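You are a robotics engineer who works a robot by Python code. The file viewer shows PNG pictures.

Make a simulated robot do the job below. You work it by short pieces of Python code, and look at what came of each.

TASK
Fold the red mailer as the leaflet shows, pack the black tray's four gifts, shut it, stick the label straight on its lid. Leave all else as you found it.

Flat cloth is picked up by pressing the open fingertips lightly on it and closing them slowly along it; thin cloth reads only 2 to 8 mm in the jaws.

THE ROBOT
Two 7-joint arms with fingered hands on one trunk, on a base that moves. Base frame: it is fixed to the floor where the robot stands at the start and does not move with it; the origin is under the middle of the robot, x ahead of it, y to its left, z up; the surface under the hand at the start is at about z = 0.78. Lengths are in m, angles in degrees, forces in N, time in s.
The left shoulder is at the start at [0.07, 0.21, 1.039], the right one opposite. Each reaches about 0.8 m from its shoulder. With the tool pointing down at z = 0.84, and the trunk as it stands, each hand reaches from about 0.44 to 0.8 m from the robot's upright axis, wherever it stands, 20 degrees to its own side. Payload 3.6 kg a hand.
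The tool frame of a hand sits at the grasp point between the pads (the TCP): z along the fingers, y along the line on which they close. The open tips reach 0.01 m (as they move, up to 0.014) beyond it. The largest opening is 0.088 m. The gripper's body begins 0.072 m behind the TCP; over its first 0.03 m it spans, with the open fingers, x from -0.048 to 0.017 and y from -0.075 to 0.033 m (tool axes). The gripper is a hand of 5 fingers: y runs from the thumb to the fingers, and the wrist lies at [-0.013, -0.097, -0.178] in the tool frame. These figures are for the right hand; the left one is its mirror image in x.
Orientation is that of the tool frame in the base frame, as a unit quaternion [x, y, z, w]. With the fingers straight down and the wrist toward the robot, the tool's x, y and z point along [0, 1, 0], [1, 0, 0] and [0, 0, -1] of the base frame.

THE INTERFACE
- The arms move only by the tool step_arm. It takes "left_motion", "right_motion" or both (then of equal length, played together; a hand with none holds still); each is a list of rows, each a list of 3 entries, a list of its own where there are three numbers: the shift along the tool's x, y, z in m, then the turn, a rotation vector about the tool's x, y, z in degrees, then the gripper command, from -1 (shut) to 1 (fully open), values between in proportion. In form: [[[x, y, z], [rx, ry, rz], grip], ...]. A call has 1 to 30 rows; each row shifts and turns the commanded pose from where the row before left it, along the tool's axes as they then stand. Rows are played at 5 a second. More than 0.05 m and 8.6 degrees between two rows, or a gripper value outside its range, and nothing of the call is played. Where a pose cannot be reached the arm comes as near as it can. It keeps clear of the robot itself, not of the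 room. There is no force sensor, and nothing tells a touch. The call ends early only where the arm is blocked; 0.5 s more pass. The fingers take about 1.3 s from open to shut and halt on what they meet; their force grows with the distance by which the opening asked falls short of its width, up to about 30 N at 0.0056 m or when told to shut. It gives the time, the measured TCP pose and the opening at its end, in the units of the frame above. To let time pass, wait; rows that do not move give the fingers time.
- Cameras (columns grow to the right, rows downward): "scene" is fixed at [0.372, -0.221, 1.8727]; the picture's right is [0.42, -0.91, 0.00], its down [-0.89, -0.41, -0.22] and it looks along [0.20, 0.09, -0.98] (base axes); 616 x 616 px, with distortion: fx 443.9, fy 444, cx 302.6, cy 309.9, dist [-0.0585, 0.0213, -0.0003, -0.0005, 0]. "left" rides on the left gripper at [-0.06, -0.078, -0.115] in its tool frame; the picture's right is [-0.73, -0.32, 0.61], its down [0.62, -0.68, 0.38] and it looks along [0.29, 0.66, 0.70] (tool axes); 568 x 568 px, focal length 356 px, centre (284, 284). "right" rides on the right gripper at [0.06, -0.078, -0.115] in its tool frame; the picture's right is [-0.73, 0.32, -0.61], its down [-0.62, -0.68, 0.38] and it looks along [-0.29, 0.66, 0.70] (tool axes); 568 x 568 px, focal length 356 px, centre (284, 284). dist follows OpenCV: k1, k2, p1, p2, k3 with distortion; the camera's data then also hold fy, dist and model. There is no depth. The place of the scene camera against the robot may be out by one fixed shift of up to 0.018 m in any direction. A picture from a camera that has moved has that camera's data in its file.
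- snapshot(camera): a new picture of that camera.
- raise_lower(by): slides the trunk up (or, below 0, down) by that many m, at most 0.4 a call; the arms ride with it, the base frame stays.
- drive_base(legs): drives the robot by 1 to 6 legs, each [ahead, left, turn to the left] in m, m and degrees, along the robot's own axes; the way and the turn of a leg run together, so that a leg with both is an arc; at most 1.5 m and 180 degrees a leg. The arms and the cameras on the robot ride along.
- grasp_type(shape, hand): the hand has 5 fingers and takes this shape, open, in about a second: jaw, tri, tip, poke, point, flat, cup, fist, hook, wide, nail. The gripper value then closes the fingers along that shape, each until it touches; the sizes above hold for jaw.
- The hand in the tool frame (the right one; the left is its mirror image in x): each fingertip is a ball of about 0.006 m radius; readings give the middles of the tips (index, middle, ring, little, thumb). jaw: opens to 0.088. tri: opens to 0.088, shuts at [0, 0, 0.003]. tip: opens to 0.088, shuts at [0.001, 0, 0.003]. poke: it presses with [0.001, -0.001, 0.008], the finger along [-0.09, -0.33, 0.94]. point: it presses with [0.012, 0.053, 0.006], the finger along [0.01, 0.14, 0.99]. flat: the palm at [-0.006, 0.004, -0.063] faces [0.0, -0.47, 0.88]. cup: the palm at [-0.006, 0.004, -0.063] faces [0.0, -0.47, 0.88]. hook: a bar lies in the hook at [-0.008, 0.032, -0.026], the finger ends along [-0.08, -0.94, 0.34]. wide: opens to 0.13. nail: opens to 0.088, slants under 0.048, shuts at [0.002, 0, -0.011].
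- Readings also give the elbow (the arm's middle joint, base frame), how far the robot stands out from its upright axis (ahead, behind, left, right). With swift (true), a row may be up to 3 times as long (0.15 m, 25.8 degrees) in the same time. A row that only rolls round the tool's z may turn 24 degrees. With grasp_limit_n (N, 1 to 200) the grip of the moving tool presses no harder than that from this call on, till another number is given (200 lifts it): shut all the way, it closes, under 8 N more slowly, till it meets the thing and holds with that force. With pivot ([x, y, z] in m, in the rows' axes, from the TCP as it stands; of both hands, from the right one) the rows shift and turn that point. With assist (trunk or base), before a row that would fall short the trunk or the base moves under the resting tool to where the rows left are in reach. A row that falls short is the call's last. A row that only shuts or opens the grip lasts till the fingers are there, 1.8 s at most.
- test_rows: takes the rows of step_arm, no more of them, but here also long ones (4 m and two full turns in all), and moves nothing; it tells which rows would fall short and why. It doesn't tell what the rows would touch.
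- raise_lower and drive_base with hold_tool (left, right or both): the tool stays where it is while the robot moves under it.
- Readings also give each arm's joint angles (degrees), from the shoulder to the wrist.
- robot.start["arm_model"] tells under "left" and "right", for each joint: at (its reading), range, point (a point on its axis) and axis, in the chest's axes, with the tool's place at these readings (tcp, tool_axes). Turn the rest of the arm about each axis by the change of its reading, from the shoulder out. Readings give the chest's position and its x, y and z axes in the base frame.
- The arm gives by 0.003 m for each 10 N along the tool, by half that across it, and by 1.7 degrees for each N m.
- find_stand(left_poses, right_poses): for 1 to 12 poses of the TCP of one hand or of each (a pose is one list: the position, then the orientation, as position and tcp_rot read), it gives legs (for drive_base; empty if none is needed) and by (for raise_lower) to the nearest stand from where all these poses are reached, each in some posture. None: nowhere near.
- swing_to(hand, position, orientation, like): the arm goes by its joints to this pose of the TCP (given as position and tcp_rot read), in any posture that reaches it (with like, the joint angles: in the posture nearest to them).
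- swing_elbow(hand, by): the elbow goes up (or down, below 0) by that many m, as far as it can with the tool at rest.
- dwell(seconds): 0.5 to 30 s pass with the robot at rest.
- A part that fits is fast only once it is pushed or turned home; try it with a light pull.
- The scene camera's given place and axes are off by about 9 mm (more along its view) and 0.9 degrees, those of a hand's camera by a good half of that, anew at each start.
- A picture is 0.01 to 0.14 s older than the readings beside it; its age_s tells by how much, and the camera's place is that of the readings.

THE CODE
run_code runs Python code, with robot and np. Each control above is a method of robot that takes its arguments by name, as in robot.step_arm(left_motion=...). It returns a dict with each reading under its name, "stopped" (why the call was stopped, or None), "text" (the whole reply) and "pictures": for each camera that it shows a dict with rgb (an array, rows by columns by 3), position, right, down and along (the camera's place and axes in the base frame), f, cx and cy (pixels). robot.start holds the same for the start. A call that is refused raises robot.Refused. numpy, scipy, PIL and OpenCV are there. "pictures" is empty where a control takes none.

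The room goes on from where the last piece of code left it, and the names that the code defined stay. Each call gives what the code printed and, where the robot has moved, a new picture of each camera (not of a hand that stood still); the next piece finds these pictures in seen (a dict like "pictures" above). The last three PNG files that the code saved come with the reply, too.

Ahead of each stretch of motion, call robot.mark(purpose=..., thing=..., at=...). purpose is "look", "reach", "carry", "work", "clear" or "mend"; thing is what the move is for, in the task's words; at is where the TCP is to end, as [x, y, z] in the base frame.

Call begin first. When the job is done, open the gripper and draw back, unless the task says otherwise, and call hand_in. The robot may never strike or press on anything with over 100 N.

Request:
begin()

```text
The code runs in /workdir/runs/start0.
t: 0.0
left_position: [0.4201, 0.2761, 0.9324]
left_tcp_rot: [0.707, 0.707, -0.001, 0.0]
left_opening: 0.0877
left_shape: jaw
left_fingertips: [[-0.0051, 0.0491, 0.0017], [0.0086, 0.0502, 0.0024], [0.0234, 0.05, 0.0005], [0.0361, 0.048, -0.0156], [-0.0003, -0.0507, 0.0009]]
left_joint angles: [87.1, 81.7, -70.0, 137.4, 71.7, -80.8, 56.2]
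left_elbow: [0.1394, 0.509, 1.0466]
right_position: [0.5625, -0.0555, 0.9884]
right_tcp_rot: [0.706, 0.708, -0.001, 0.001]
right_opening: 0.0876
right_shape: jaw
right_fingertips: [[0.0045, 0.0486, 0.0031], [-0.0082, 0.0491, 0.0031], [-0.0232, 0.0499, -0.0002], [-0.0356, 0.0476, -0.0167], [0.0004, -0.05, 0.0007]]
right_joint angles: [110.9, 28.3, -93.7, 98.0, -105.9, 80.9, -108.6]
right_elbow: [0.3361, -0.3301, 1.1413]
trunk travel left (down, up): [-0.575, 0.365]
robot x, y, heading: [-0.0042, -0.0026, -0.1]
stands out: [0.626, 0.267, 0.578, 0.391]
chest position: [0.003, 0.0012, 1.0381]
chest axes: [[1.0, 0.0, -0.0025], [0.0, 1.0, -0.0009], [0.0025, 0.0009, 1.0]]
at 0 s; pictures: scene, right, left
```

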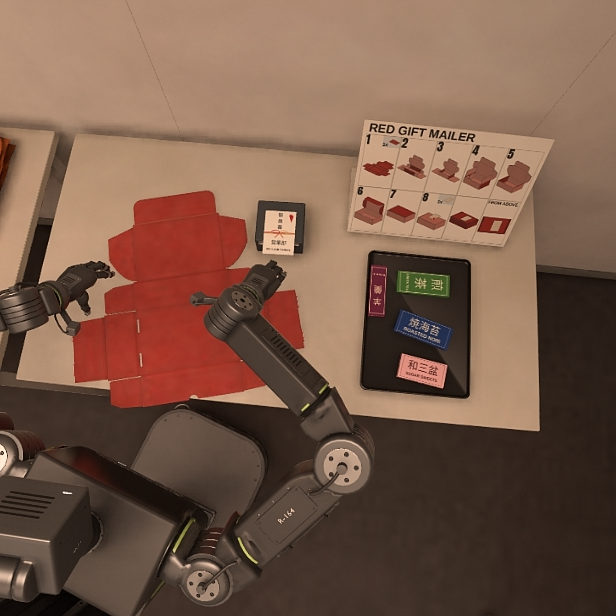

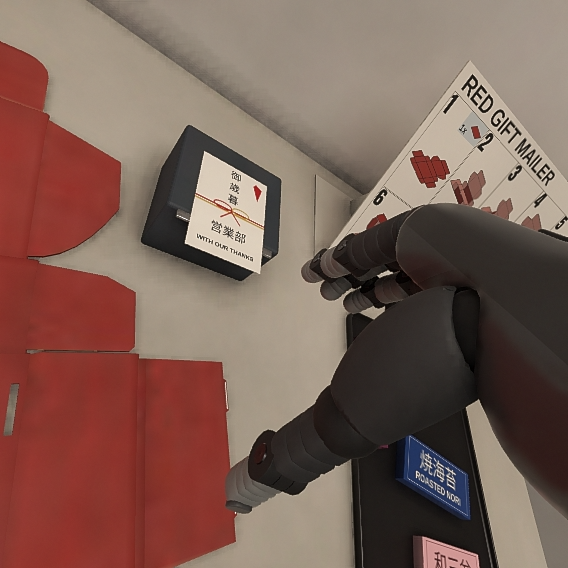

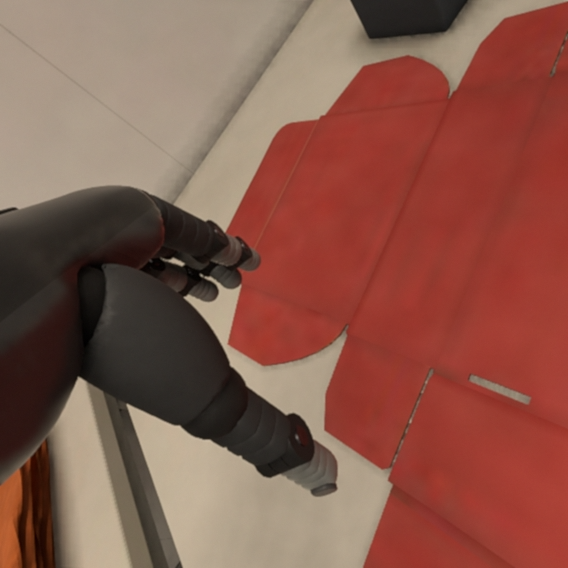

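```python
import numpy as np, cv2
from PIL import Image
print(robot.start.keys())
P=robot.start['pictures']
for k,v in P.items():
    print(k,{a:(b if a!='rgb' else b.shape) for a,b in v.items()})
print(robot.start['arm_model'])
im=Image.fromarray(P['scene']['rgb'])
im.crop((335,105,565,260)).resize((1610,1085),Image.LANCZOS).save('leaf.png')
im.crop((50,170,330,420)).resize((1400,1250),Image.LANCZOS).save('box.png')
print(robot.start['text'])
```

```text
dict_keys(['stopped', 'text', 't', 'left_position', 'left_tcp_rot', 'left_opening', 'left_shape', 'left_fingertips', 'left_joint angles', 'left_elbow', 'right_position', 'right_tcp_rot', 'right_opening', 'right_shape', 'right_fingertips', 'right_joint angles', 'right_elbow', 'trunk travel left (down, up)', 'robot x, y, heading', 'stands out', 'chest position', 'chest axes', 'pictures', 'arm_model'])
scene {'position': array([ 0.372 , -0.221 ,  1.8727]), 'right': array([ 0.4155, -0.9096,  0.    ]), 'down': array([-0.887 , -0.4052, -0.2215]), 'along': array([ 0.2015,  0.0921, -0.9752]), 'f': 443.9, 'cx': 302.6, 'cy': 309.9, 'fy': 444.0, 'dist': array([-0.0585,  0.0213, -0.0003, -0.0005,  0.    ]), 'model': 'radial', 'age_s': 0.089, 'rgb': (616, 616, 3)}
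right {'position': array([0.4844, 0.0058, 1.1024]), 'right': array([ 0.3239, -0.7249,  0.6079]), 'down': array([-0.6803, -0.625 , -0.3828]), 'along': array([ 0.6575, -0.2896, -0.6956]), 'f': 355.5, 'cx': 284.0, 'cy': 284.0, 'age_s': 0.074, 'rgb': (568, 568, 3)}
left {'position': array([0.3427, 0.2168, 1.047 ]), 'right': array([-0.324 , -0.7271, -0.6054]), 'down': array([-0.6815,  0.6231, -0.3837]), 'along': array([ 0.6562,  0.2883, -0.6973]), 'f': 355.5, 'cx': 284.0, 'cy': 284.0, 'age_s': 0.081, 'rgb': (568, 568, 3)}
{'left': {'at': [87.07, 81.71, -70.02, 137.38, 71.68, -80.82, 56.16], 'range': [[-66.0, 170.0], [-23.0, 147.0], [-147.0, 147.0], [2.0, 144.0], [-164.0, 164.0], [-81.0, 81.0], [-172.0, 172.0]], 'point': [[0.0674, 0.1414, 0.0004], [0.0674, 0.2093, 0.0005], [0.0806, 0.3004, 0.0], [0.1391, 0.5089, 0.0073], [0.2119, 0.4491, 0.0326], [0.3177, 0.2867, 0.0731], [0.351, 0.2868, 0.0293]], 'axis': [[0.0, -1.0, -0.0009], [0.0486, -0.0009, 0.9988], [-0.144, -0.9896, 0.0061], [0.292, -0.0484, -0.9552], [-0.5343, 0.8201, -0.2049], [-0.6612, -0.5564, -0.5031], [-0.6051, -0.0009, 0.7962]], 'slides': [False, False, False, False, False, False, False], 'tcp': [0.4153, 0.2743, -0.1043], 'tool_axes': [[-0.0001, 1.0, 0.001], [1.0, 0.0001, 0.0041], [0.0041, 0.001, -1.0]]}, 'right': {'at': [110.88, 28.32, -93.66, 98.02, -105.93, 80.92, -108.63], 'range': [[-66.0, 170.0], [-23.0, 147.0], [-147.0, 147.0], [2.0, 144.0], [-164.0, 164.0], [-81.0, 81.0], [-172.0, 172.0]], 'point': [[0.0674, -0.1433, 0.0002], [0.0674, -0.2113, 0.0001], [0.143, -0.2549, 0.0291], [0.333, -0.3313, 0.1001], [0.3908, -0.2542, 0.1158], [0.4592, -0.0688, 0.1289], [0.4926, -0.0688, 0.0851]], 'axis': [[0.0, -1.0, -0.0009], [0.3587, 0.0009, -0.9335], [0.8217, -0.4747, 0.3153], [-0.3297, 0.0553, 0.9425], [0.3457, 0.936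, 0.0661], [-0.7543, 0.3191, -0.5738], [0.6057, 0.001, -0.7957]], 'slides': [False, False, False, False, False, False, False], 'tcp': [0.557, -0.056, -0.0485], 'tool_axes': [[-0.0009, 1.0, 0.0006], [1.0, 0.0009, 0.0049], [0.0049, 0.0006, -1.0]]}}
t: 0.0
left_position: [0.4201, 0.2761, 0.9324]
left_tcp_rot: [0.707, 0.707, -0.001, 0.0]
left_opening: 0.0877
left_shape: jaw
left_fingertips: [[-0.0051, 0.0491, 0.0017], [0.0086, 0.0502, 0.0024], [0.0234, 0.05, 0.0005], [0.0361, 0.048, -0.0156], [-0.0003, -0.0507, 0.0009]]
left_joint angles: [87.1, 81.7, -70.0, 137.4, 71.7, -80.8, 56.2]
left_elbow: [0.1394, 0.509, 1.0466]
right_position: [0.5625, -0.0555, 0.9884]
right_tcp_rot: [0.706, 0.708, -0.001, 0.001]
right_opening: 0.0876
right_shape: jaw
right_fingertips: [[0.0045, 0.0486, 0.0031], [-0.0082, 0.0491, 0.0031], [-0.0232, 0.0499, -0.0002], [-0.0356, 0.0476, -0.0167], [0.0004, -0.05, 0.0007]]
right_joint angles: [110.9, 28.3, -93.7, 98.0, -105.9, 80.9, -108.6]
right_elbow: [0.3361, -0.3301, 1.1413]
trunk travel left (down, up): [-0.575, 0.365]
robot x, y, heading: [-0.0042, -0.0026, -0.1]
stands out: [0.626, 0.267, 0.578, 0.391]
chest position: [0.003, 0.0012, 1.0381]
chest axes: [[1.0, 0.0, -0.0025], [0.0, 1.0, -0.0009], [0.0025, 0.0009, 1.0]]
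at 0 s; pictures: leaf.png, box.png
```

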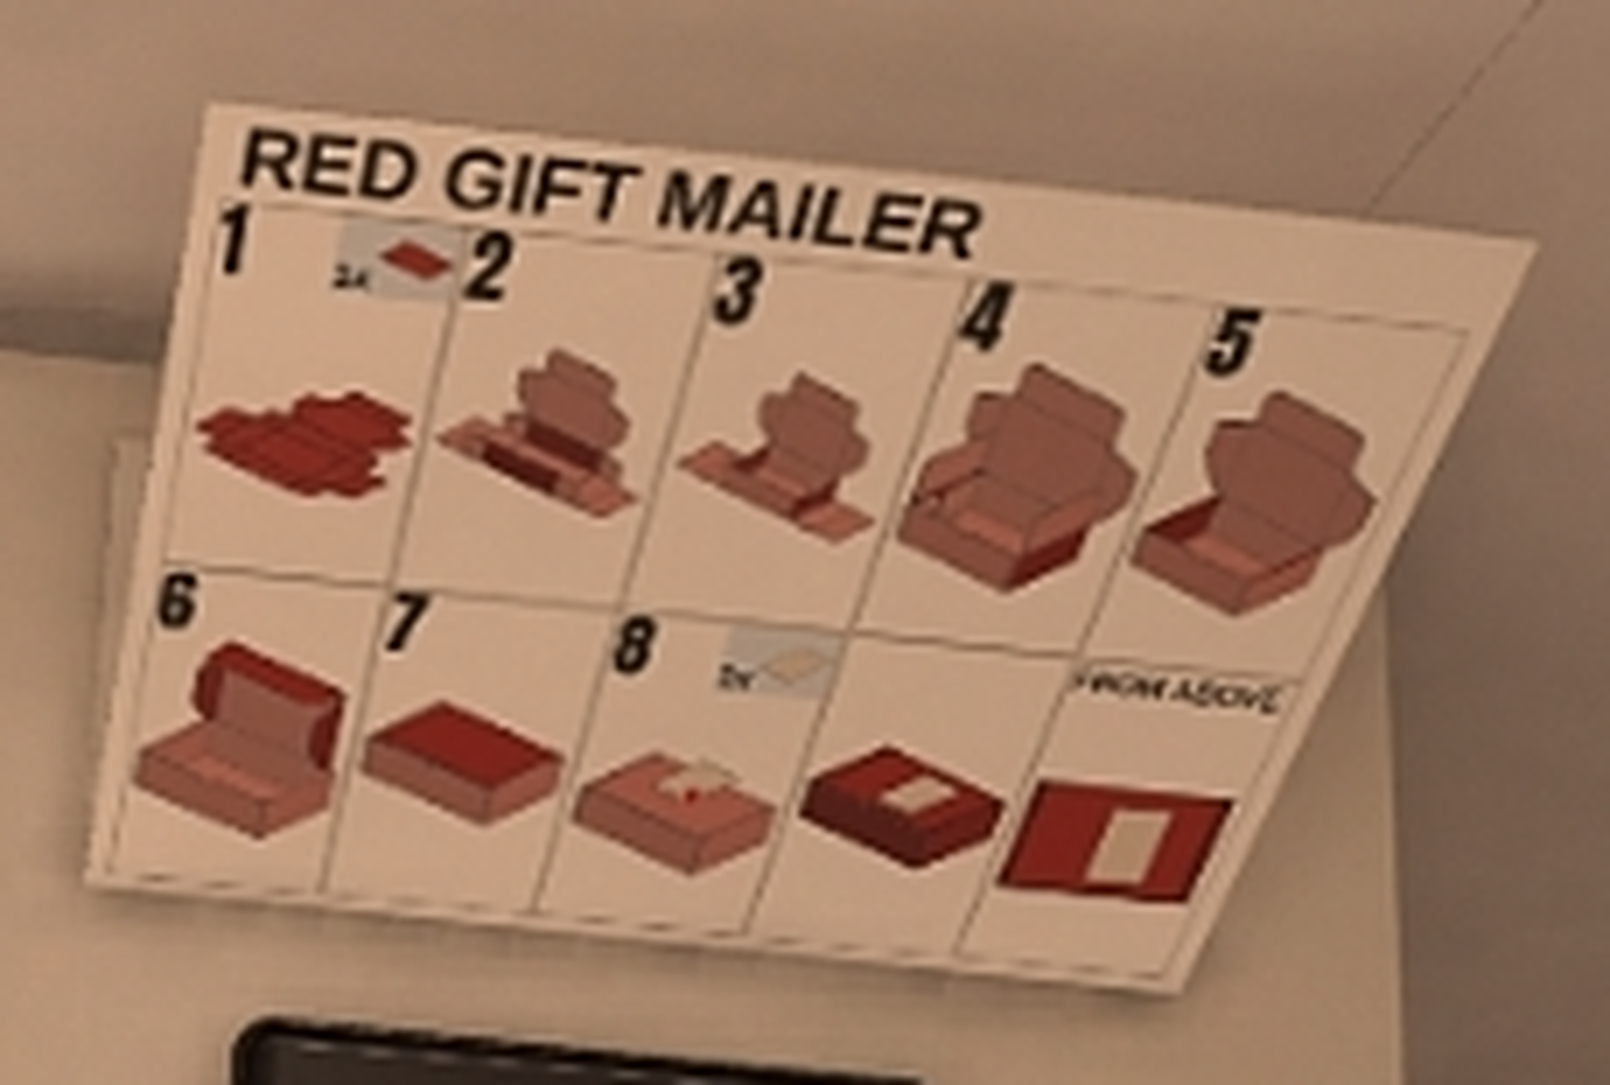

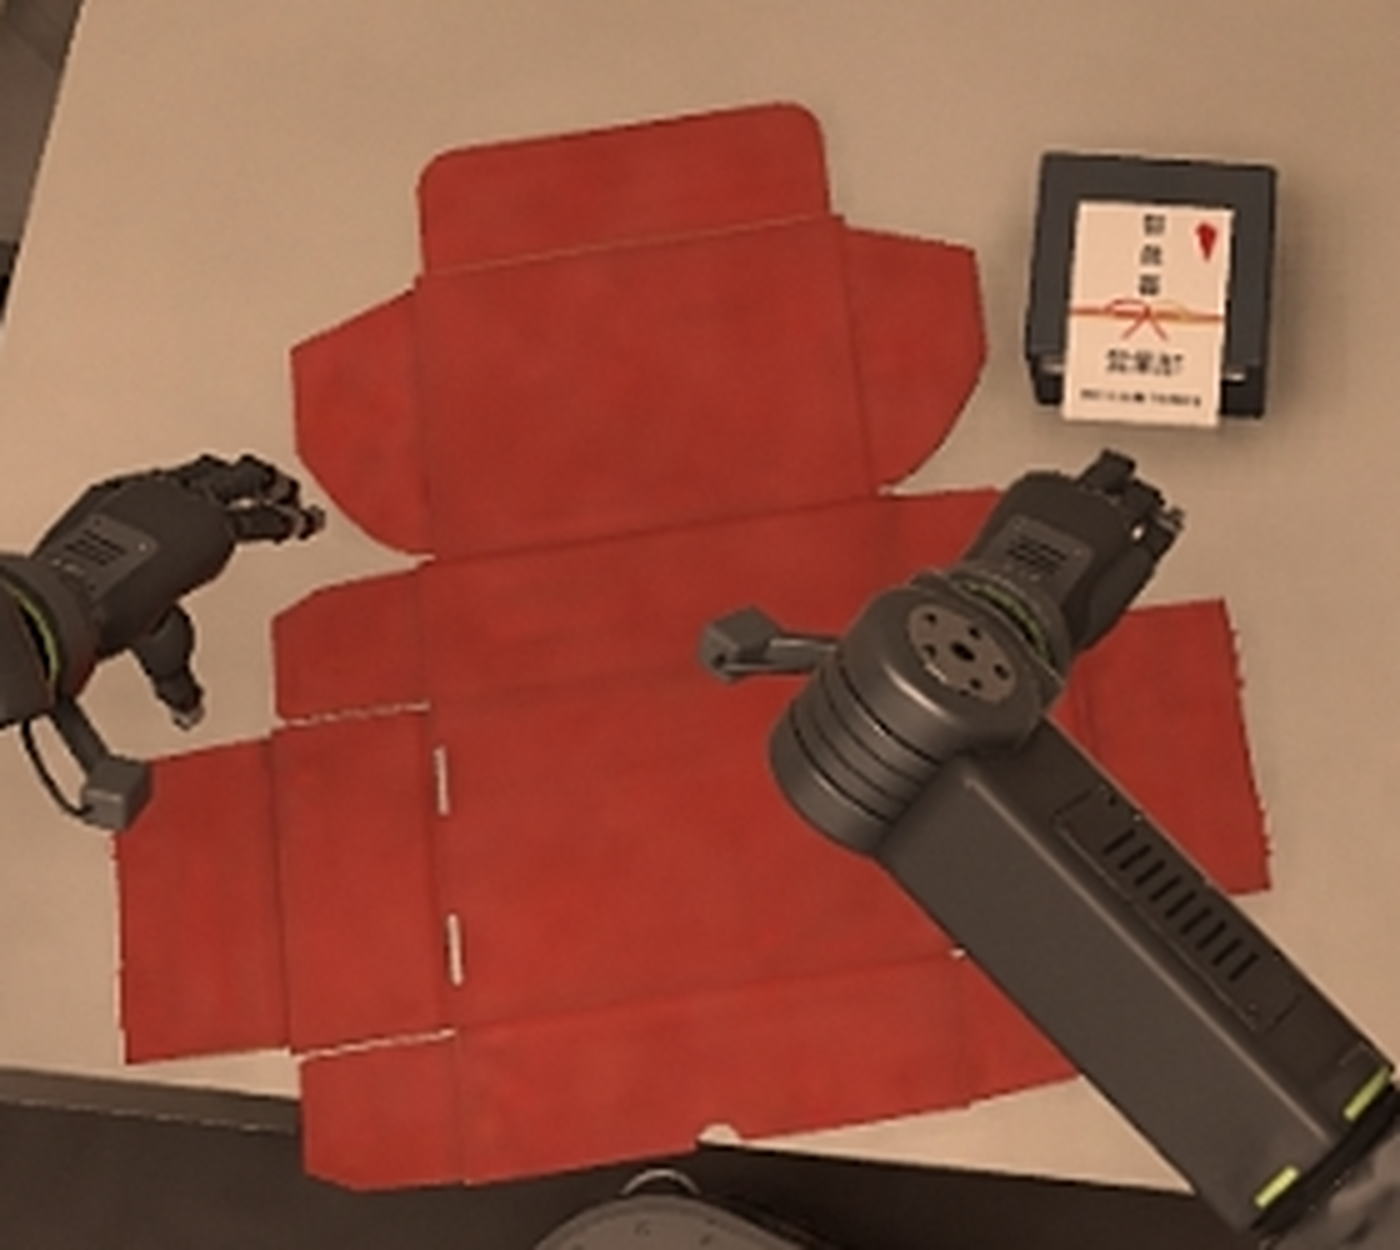

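```python
from scipy.spatial.transform import Rotation as Rot
import inspect
def proj(c,X):
    X=np.asarray(X,float); d=X-np.asarray(c['position'])
    z=d@np.asarray(c['along']); x=d@np.asarray(c['right'])/z; y=d@np.asarray(c['down'])/z
    if 'dist' in c and c['dist'] is not None:
        k1,k2,p1,p2,k3=c['dist']; r2=x*x+y*y; s=1+k1*r2+k2*r2*r2+k3*r2**3
        x,y=x*s+2*p1*x*y+p2*(r2+2*x*x), y*s+p1*(r2+2*y*y)+2*p2*x*y
    return np.stack([c['cx']+c['f']*x,c['cy']+c.get('fy',c['f'])*y],-1)
def ray(c,uv):
    u,v=uv; x=(u-c['cx'])/c['f']; y=(v-c['cy'])/c.get('fy',c['f'])
    if 'dist' in c and c['dist'] is not None:
        p=cv2.undistortPoints(np.array([[[x,y]]],float),np.eye(3),np.array(c['dist']))[0,0]; x,y=p
    d=np.asarray(c['along'])+x*np.asarray(c['right'])+y*np.asarray(c['down'])
    return np.asarray(c['position']),d/np.linalg.norm(d)
def onz(c,uv,z):
    o,d=ray(c,uv); return o+d*(z-o[2])/d[2]
def tri(obs):
    A=np.zeros((3,3));b=np.zeros(3)
    for c,uv in obs:
        o,d=ray(c,uv);M=np.eye(3)-np.outer(d,d);A+=M;b+=M@o
    X=np.linalg.solve(A,b)
    return X,[np.round(proj(c,X)-uv,1) for c,uv in obs]
def ortho(c,x0,x1,y0,y1,z,res=0.0005,grid=0.05):
    xs=np.arange(x1,x0,-res); ys=np.arange(y1,y0,-res)
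    X,Y=np.meshgrid(xs,ys,indexing='ij')
    Pn=np.stack([X,Y,np.full_like(X,z)],-1)
    uv=proj(c,Pn).astype(np.float32)
    o=cv2.remap(c['rgb'],uv[...,0],uv[...,1],cv2.INTER_CUBIC)
    o[((Pn-c['position'])@c['along'])<=0]=0
    if grid:
        for x in np.arange(np.ceil(x0/grid)*grid,x1,grid):
            r=int((x1-x)/res); cv2.line(o,(0,r),(15,r),(0,255,255),1); cv2.putText(o,'%.2f'%x,(16,r+4),0,0.45,(0,255,255),1)
            for y in np.arange(np.ceil(y0/grid)*grid,y1,grid):
                cv2.circle(o,(int((y1-y)/res),r),1,(0,255,255),-1)
        for y in np.arange(np.ceil(y0/grid)*grid,y1,grid):
            r=int((y1-y)/res); cv2.putText(o,'%.2f'%y,(r-15,14),0,0.45,(0,255,255),1)
    return o
def save(a,n): Image.fromarray(a).save(n)
def crop(c,box,s,n,gamma=1.0):
    a=c['rgb'] if isinstance(c,dict) else c
    if gamma!=1: a=(255*(a/255.)**gamma).astype(np.uint8)
    im=Image.fromarray(a).crop(box); im.resize((int(im.width*s),int(im.height*s)),Image.BICUBIC).save(n)
def snap(cam,n=1):
    cs=[robot.snapshot(camera=cam)['pictures'][cam] for i in range(n)]
    c=dict(cs[-1]); c['rgb']=np.mean([x['rgb'].astype(float) for x in cs],0).round().astype(np.uint8); return c
S0=snap('scene',8);L0=snap('left',4);R0=snap('right',4)
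save(ortho(S0,0.15,0.85,-0.25,0.45,0.78,0.0006),'o1.png')
save(ortho(L0,0.15,0.85,-0.25,0.45,0.78,0.0006),'o2.png')
save(ortho(R0,0.15,0.85,-0.25,0.45,0.78,0.0006),'o3.png')
```

```text
at 0 s; pictures: o1.png, o2.png, o3.png
```

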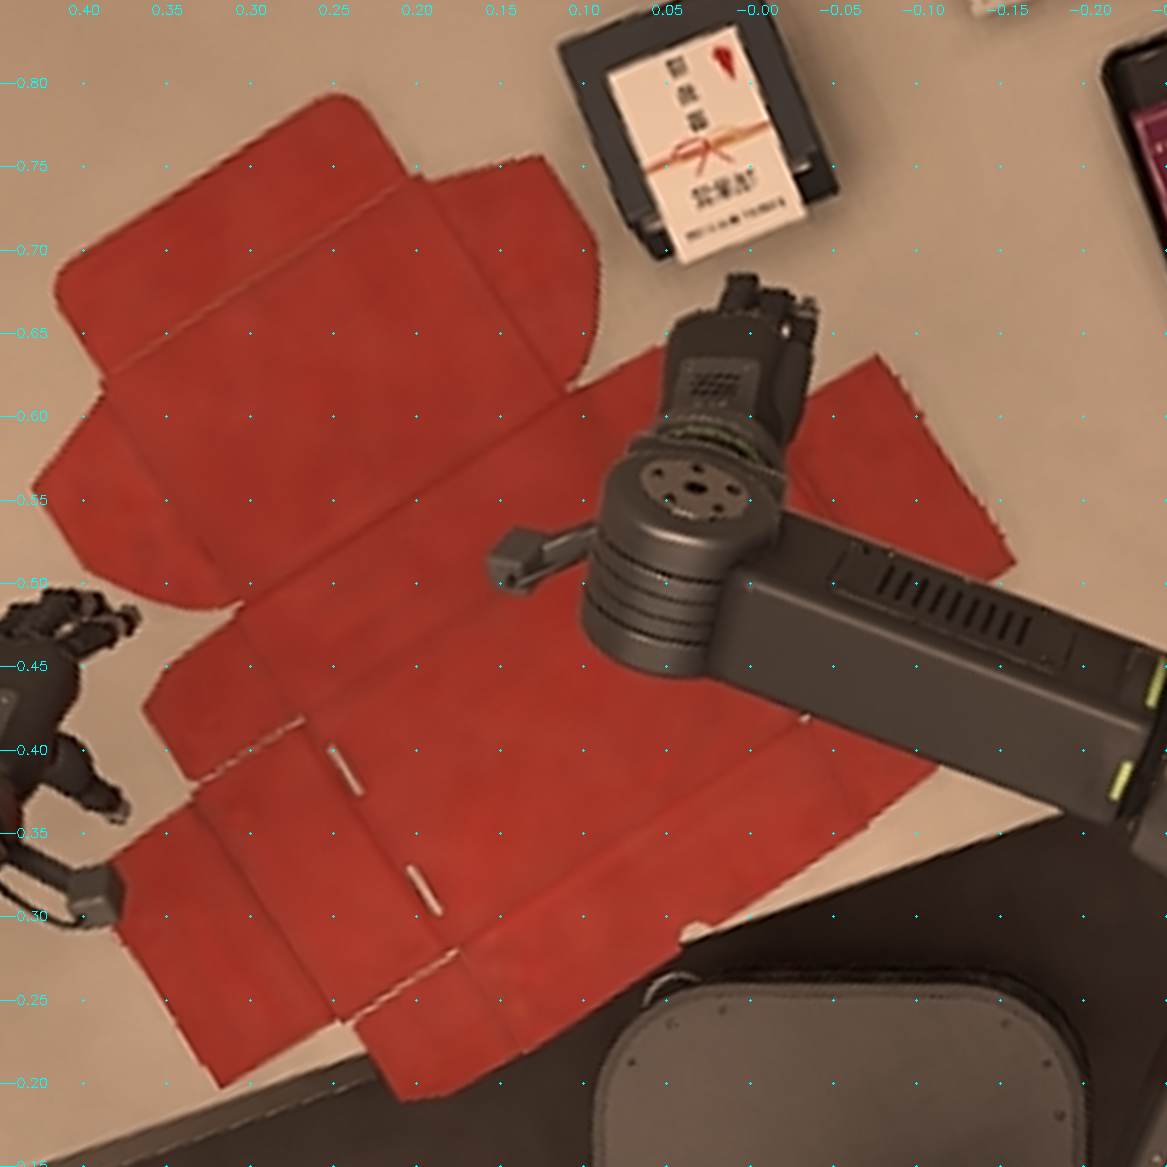

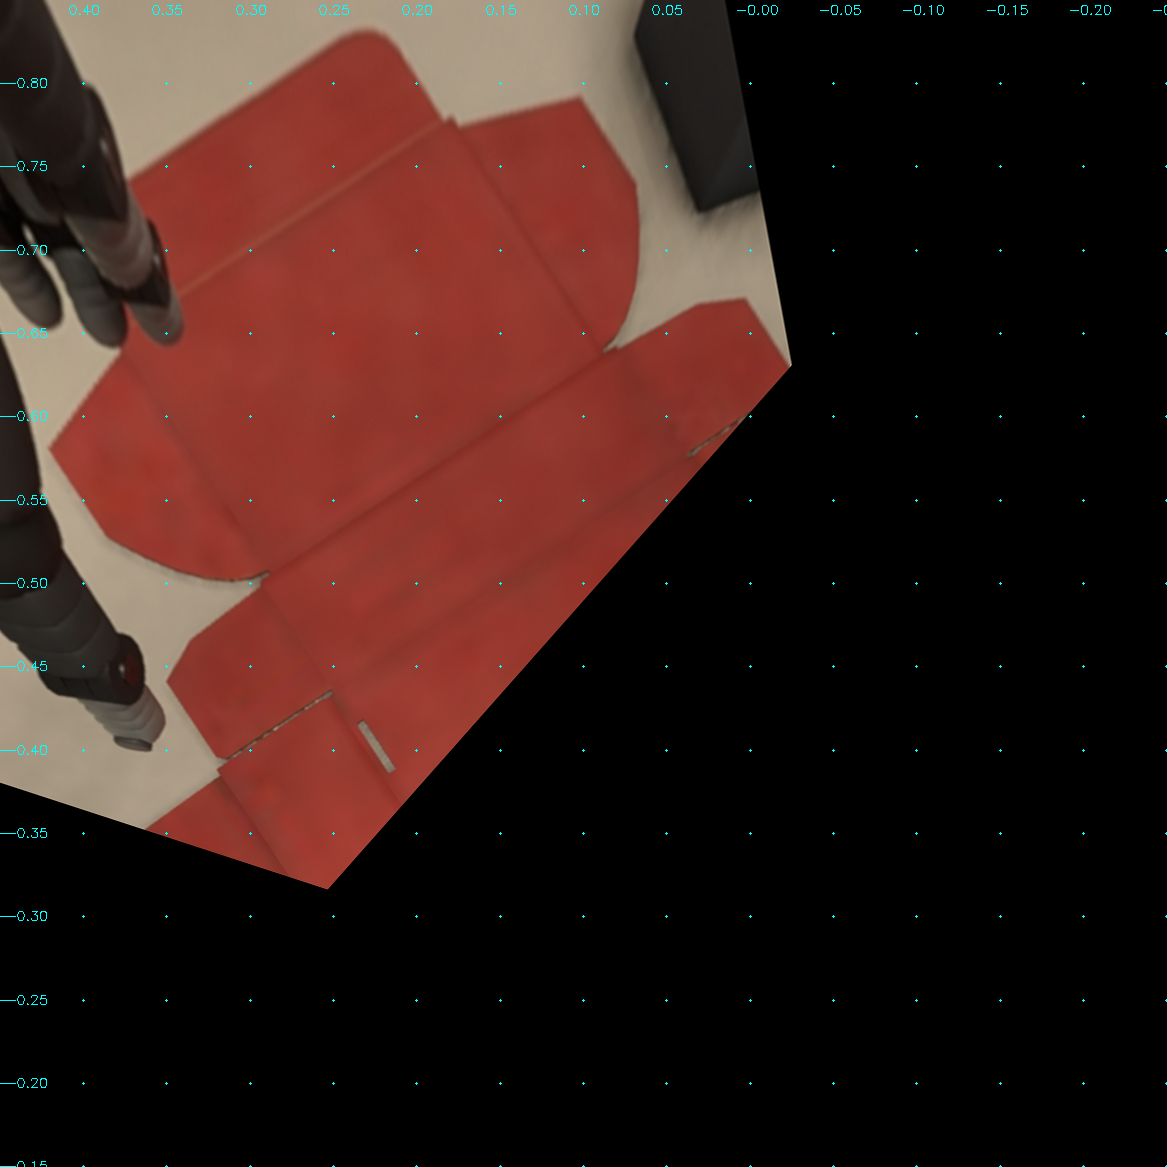

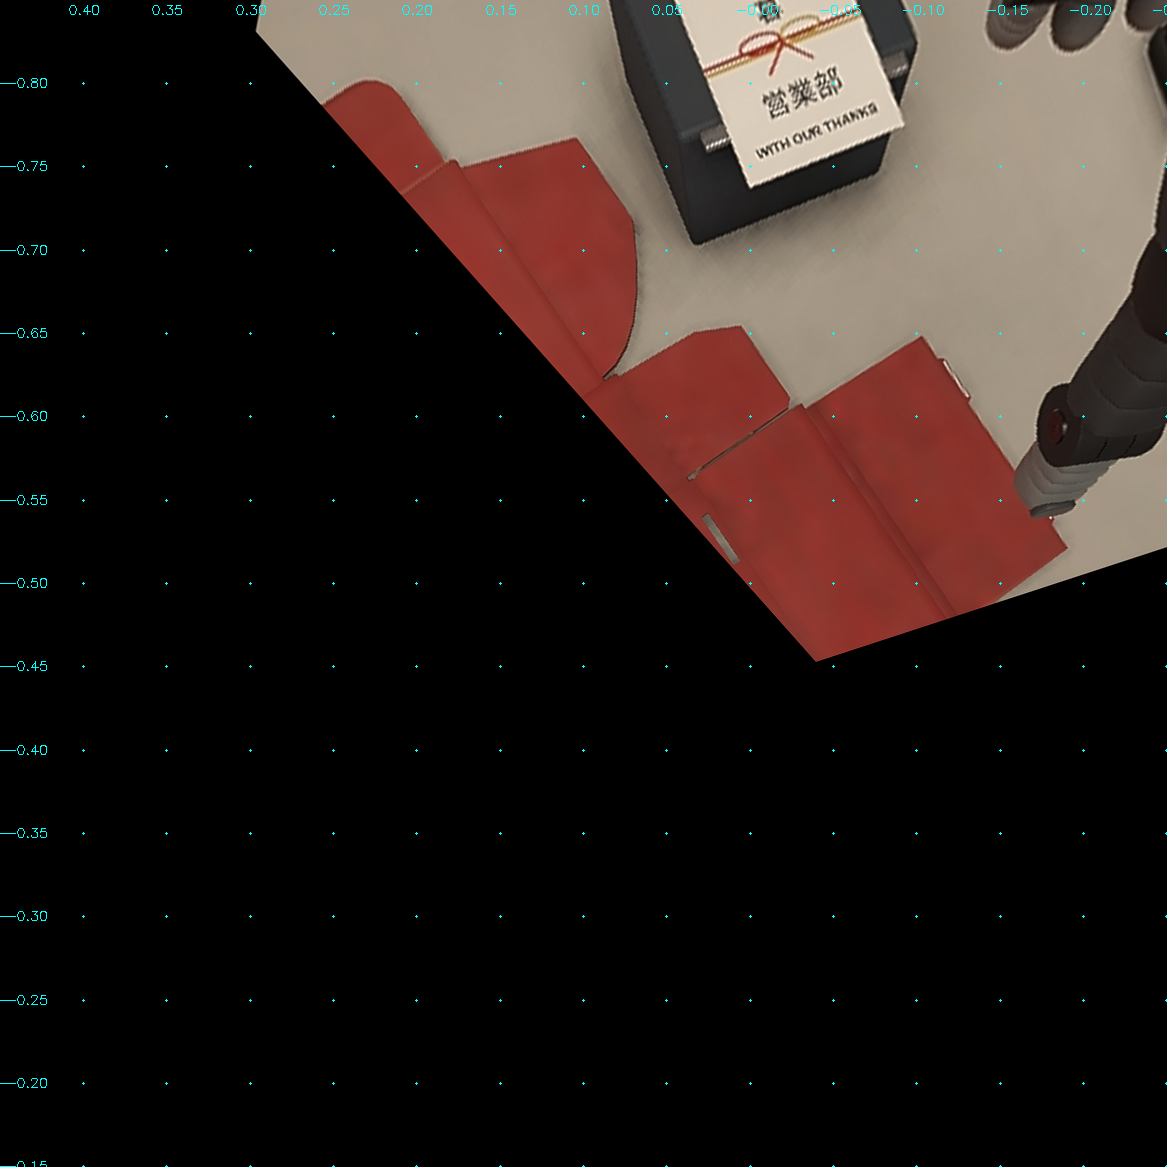

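```python
def zoom(c,box,s,n,gamma=0.8,step=20,pts=None):
    a=c['rgb']; a=(255*(a/255.)**gamma).astype(np.uint8)
    x0,y0,x1,y1=box
    a=cv2.resize(a[y0:y1,x0:x1],None,fx=s,fy=s,interpolation=cv2.INTER_CUBIC)
    if step:
        for u in range((x0//step+1)*step,x1,step):
            X=int((u-x0+0.5)*s); cv2.line(a,(X,0),(X,8),(0,255,255),1); cv2.putText(a,str(u),(X-12,20),0,0.4,(0,255,255),1)
            for v in range((y0//step+1)*step,y1,step):
                cv2.circle(a,(X,int((v-y0+0.5)*s)),1,(0,255,255),-1)
        for v in range((y0//step+1)*step,y1,step):
            Y=int((v-y0+0.5)*s); cv2.line(a,(0,Y),(8,Y),(0,255,255),1); cv2.putText(a,str(v),(10,Y+4),0,0.4,(0,255,255),1)
    if pts is not None:
        for p in pts:
            cv2.circle(a,(int((p[0]-x0+0.5)*s),int((p[1]-y0+0.5)*s)),3,(0,255,0),1)
    save(a,n)
zoom(L0,(200,0,568,568),2.5,'a.png')
zoom(R0,(0,20,360,568),2.5,'b.png')
zoom(S0,(60,180,320,420),5,'c.png')
```

```text
at 0 s; pictures: a.png, b.png, c.png
```

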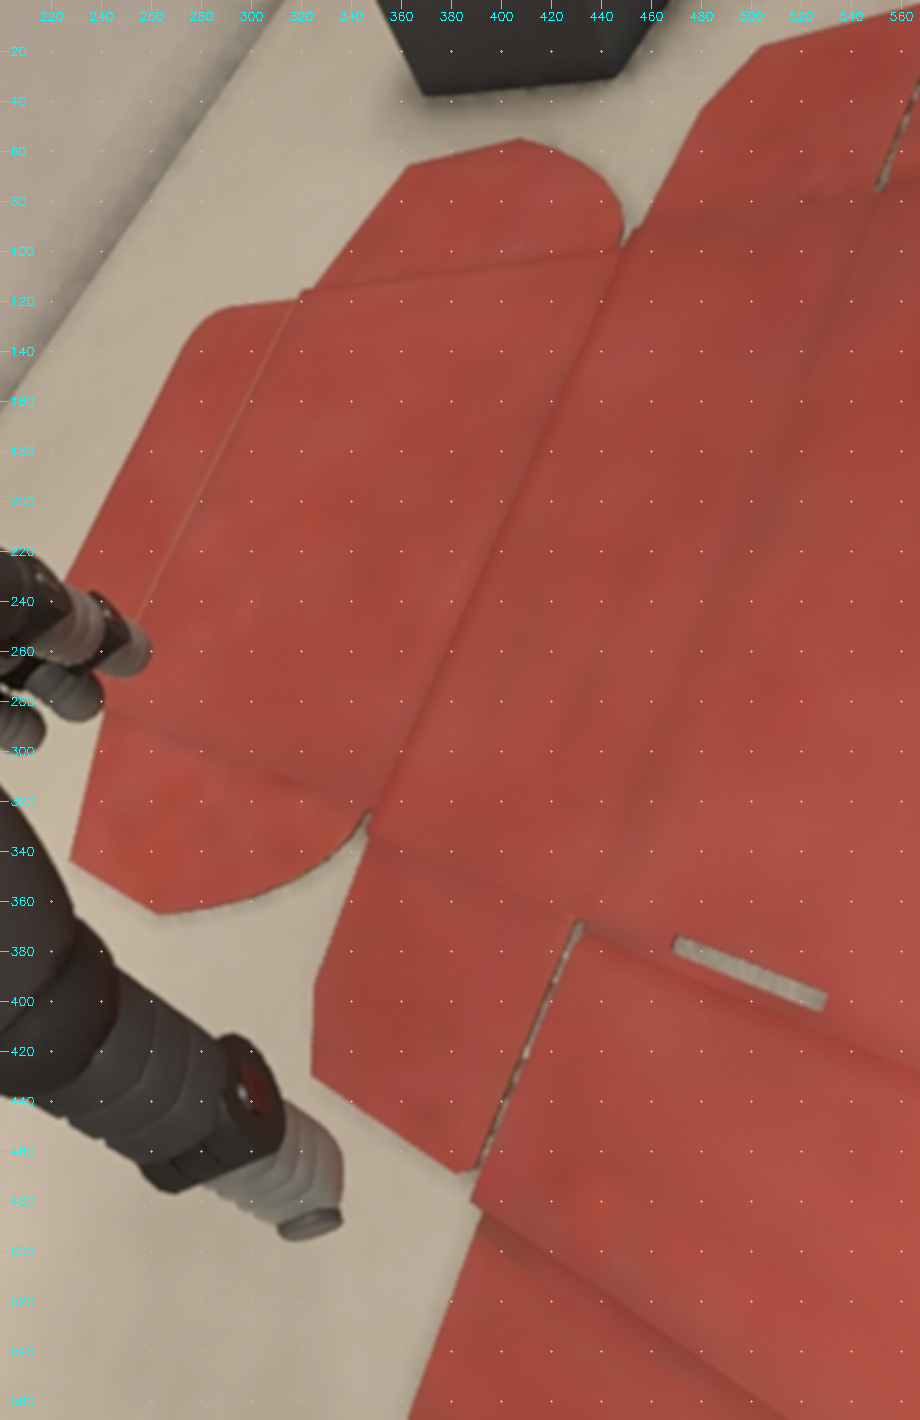

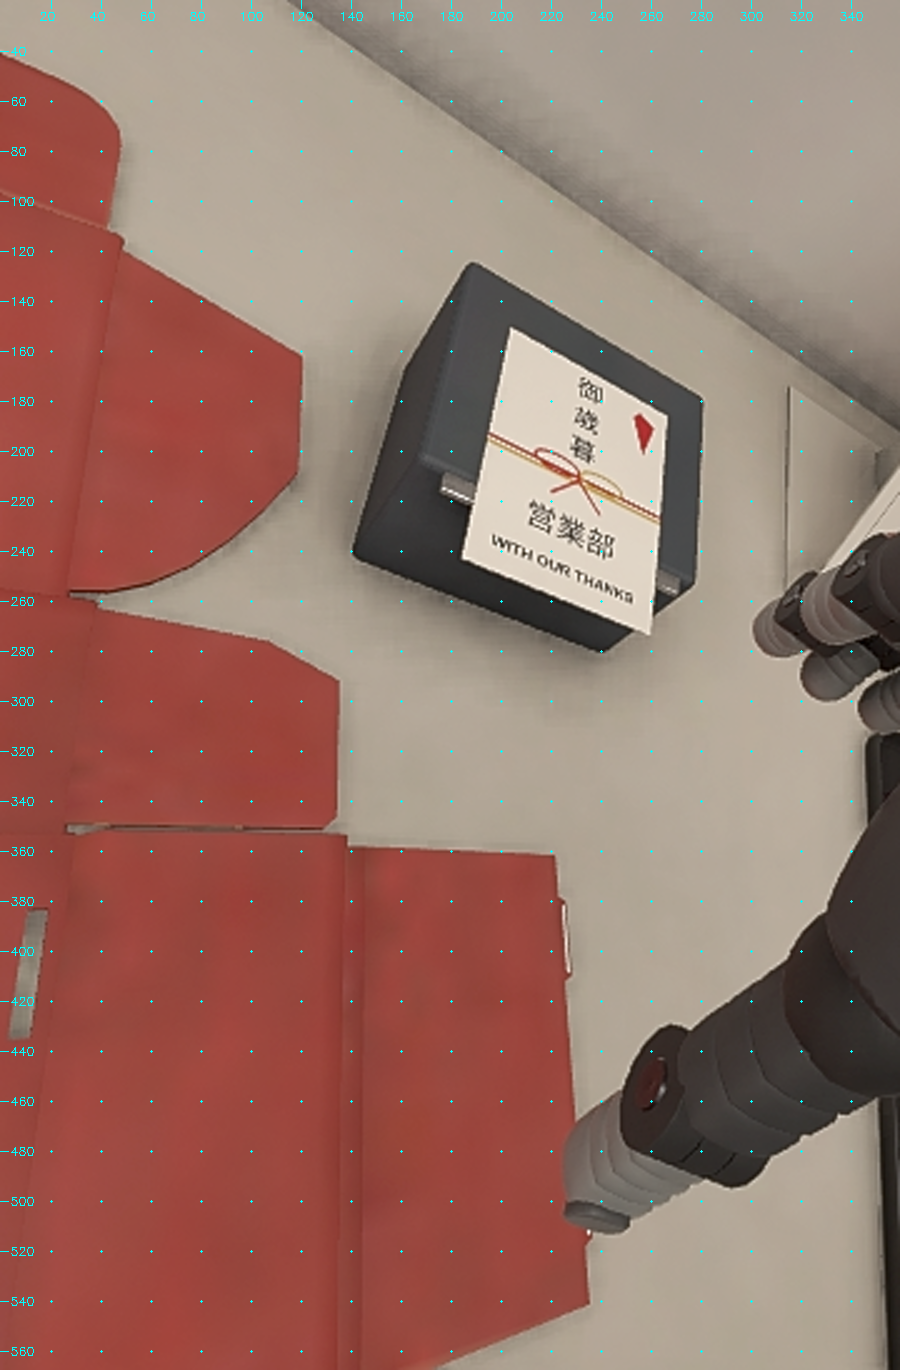

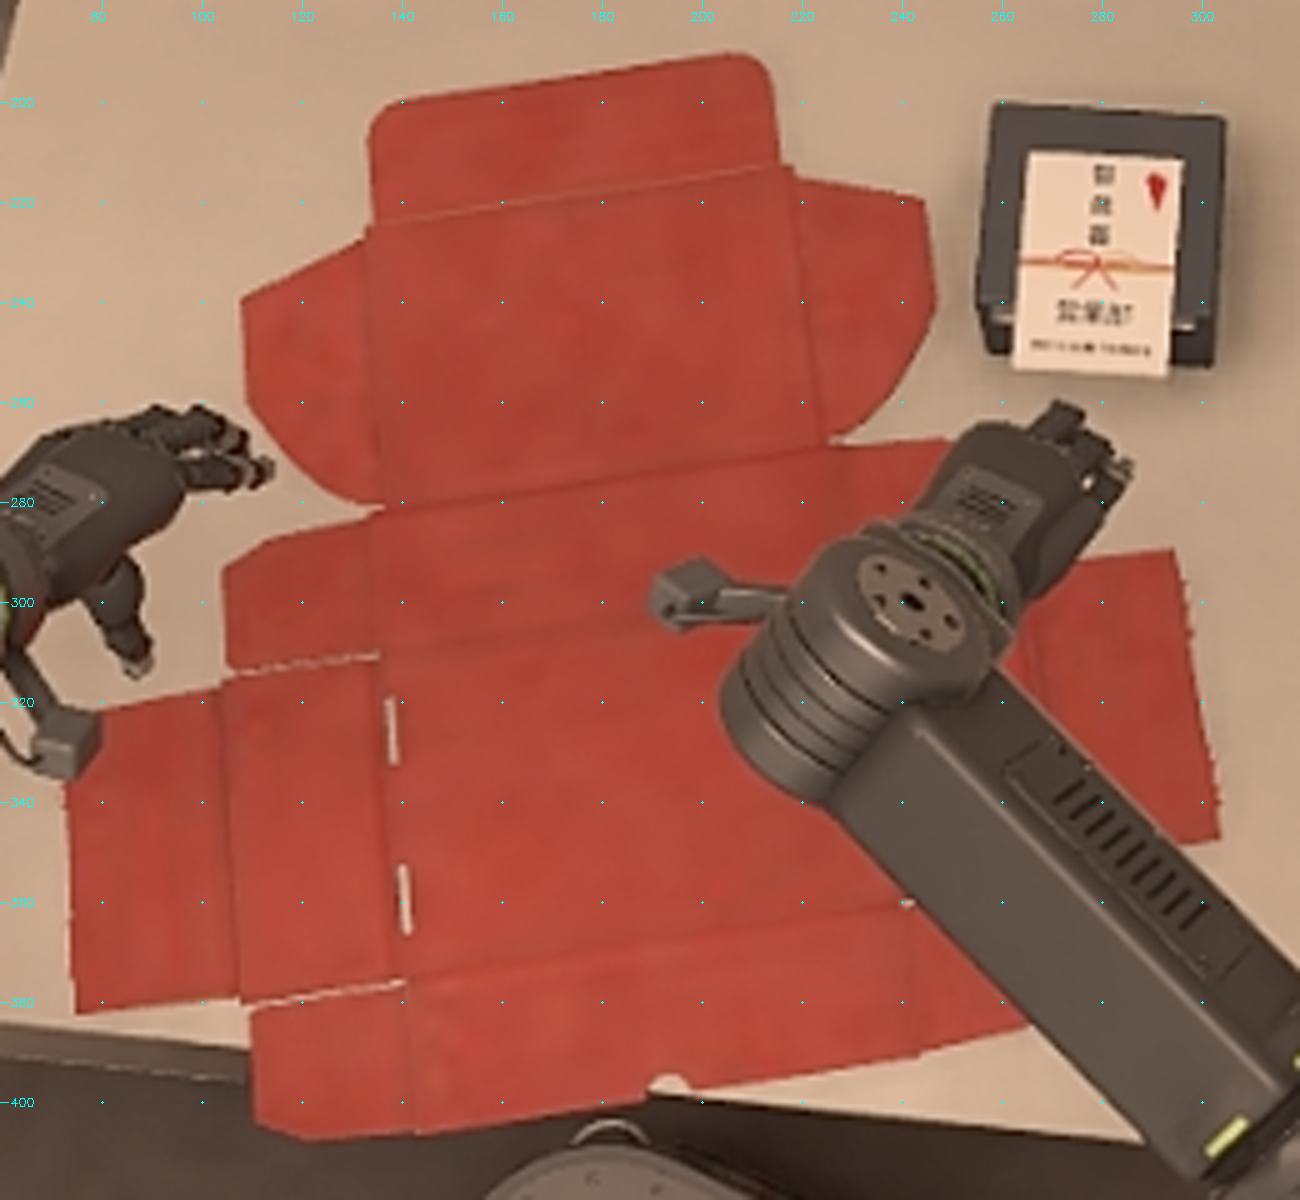

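```python
from scipy.optimize import least_squares
def zz(d,x0,y0,s): return {k:np.array([x0+v[0]/s-0.5,y0+v[1]/s-0.5]) for k,v in d.items()}
oL=zz(dict(A=(408,165),B=(521,138),C=(302,291),D=(624,245),E=(703,107),F=(761,46),G=(880,190),H=(70,860),I=(159,914),J=(370,812),K=(315,985),L=(311,1075),M=(580,923),N=(675,943),O=(825,1002),P=(471,1199),Q=(615,76)),200,0,2.5)
oR=zz(dict(A=(302,357),B=(298,475),C=(124,238),D=(70,593),E=(270,641),F=(339,681),G=(66,828),Q=(353,555),T=(555,856),U=(590,1304),l1=(510,327),l2=(668,416),l3=(650,635),l4=(463,559),d1=(471,262),d2=(703,398),d3=(603,652)),0,20,2.5)
oS=zz(dict(A=(924,199),B=(937,300),C=(793,164),D=(829,441),H=(241,300),I=(248,400),J=(384,507),K=(270,540),L=(222,570),M=(379,655),N=(390,698),O=(394,764),P=(222,681),T=(1174,549),U=(1221,838),Q=(987,353),l1=(1028,152),l2=(1184,158),l3=(1167,376),l4=(1013,370),d1=(993,102),d2=(1226,116),d3=(1213,367)),60,180,5)
st=robot.start
def tipsw(r,h):
    R=Rot.from_quat(r[h+'_tcp_rot']).as_matrix(); return np.array(r[h+'_position'])+np.array(r[h+'_fingertips'])@R.T
tl=tipsw(st,'left');tr=tipsw(st,'right')
zoom(L0,(180,200,380,520),4,'a.png',pts=proj(L0,tl))
zoom(R0,(200,200,400,530),4,'b.png',pts=proj(R0,tr))
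zoom(S0,(50,240,310,350),6,'c.png',pts=np.r_[proj(S0,tl),proj(S0,tr),proj(S0,np.array([L0['position'],R0['position']]))])
for k in oL:
    if k in oR: print(k,tri([(L0,oL[k]),(R0,oR[k])]))
```

```text
A (array([0.76361082, 0.10536651, 0.79158946]), [array([4.9, 1. ]), array([ 0.1, -6. ])])
B (array([0.71641006, 0.07222266, 0.7899523 ]), [array([5.8, 0.7]), array([ 0.1, -6.3])])
C (array([0.75315546, 0.17800603, 0.78995482]), [array([5. , 1.3]), array([-0.3, -7.2])])
D (array([0.62411781, 0.08951881, 0.78831283]), [array([5.9, 0.5]), array([ 0.1, -6.4])])
E (array([0.65086459, 0.03570814, 0.78947291]), [array([5.8, 0. ]), array([ 0.1, -5.5])])
F (array([0.6543925 , 0.00888972, 0.78916951]), [array([ 6.2, -0.3]), array([ 0.1, -5.4])])
G (array([0.56511579, 0.04002159, 0.78752804]), [array([ 7.7, -0.4]), array([ 0.4, -6.7])])
Q (array([0.70163655, 0.03624115, 0.7904522 ]), [array([5.6, 0.3]), array([ 0.2, -5.5])])
at 0 s; pictures: a.png, b.png, c.png
```

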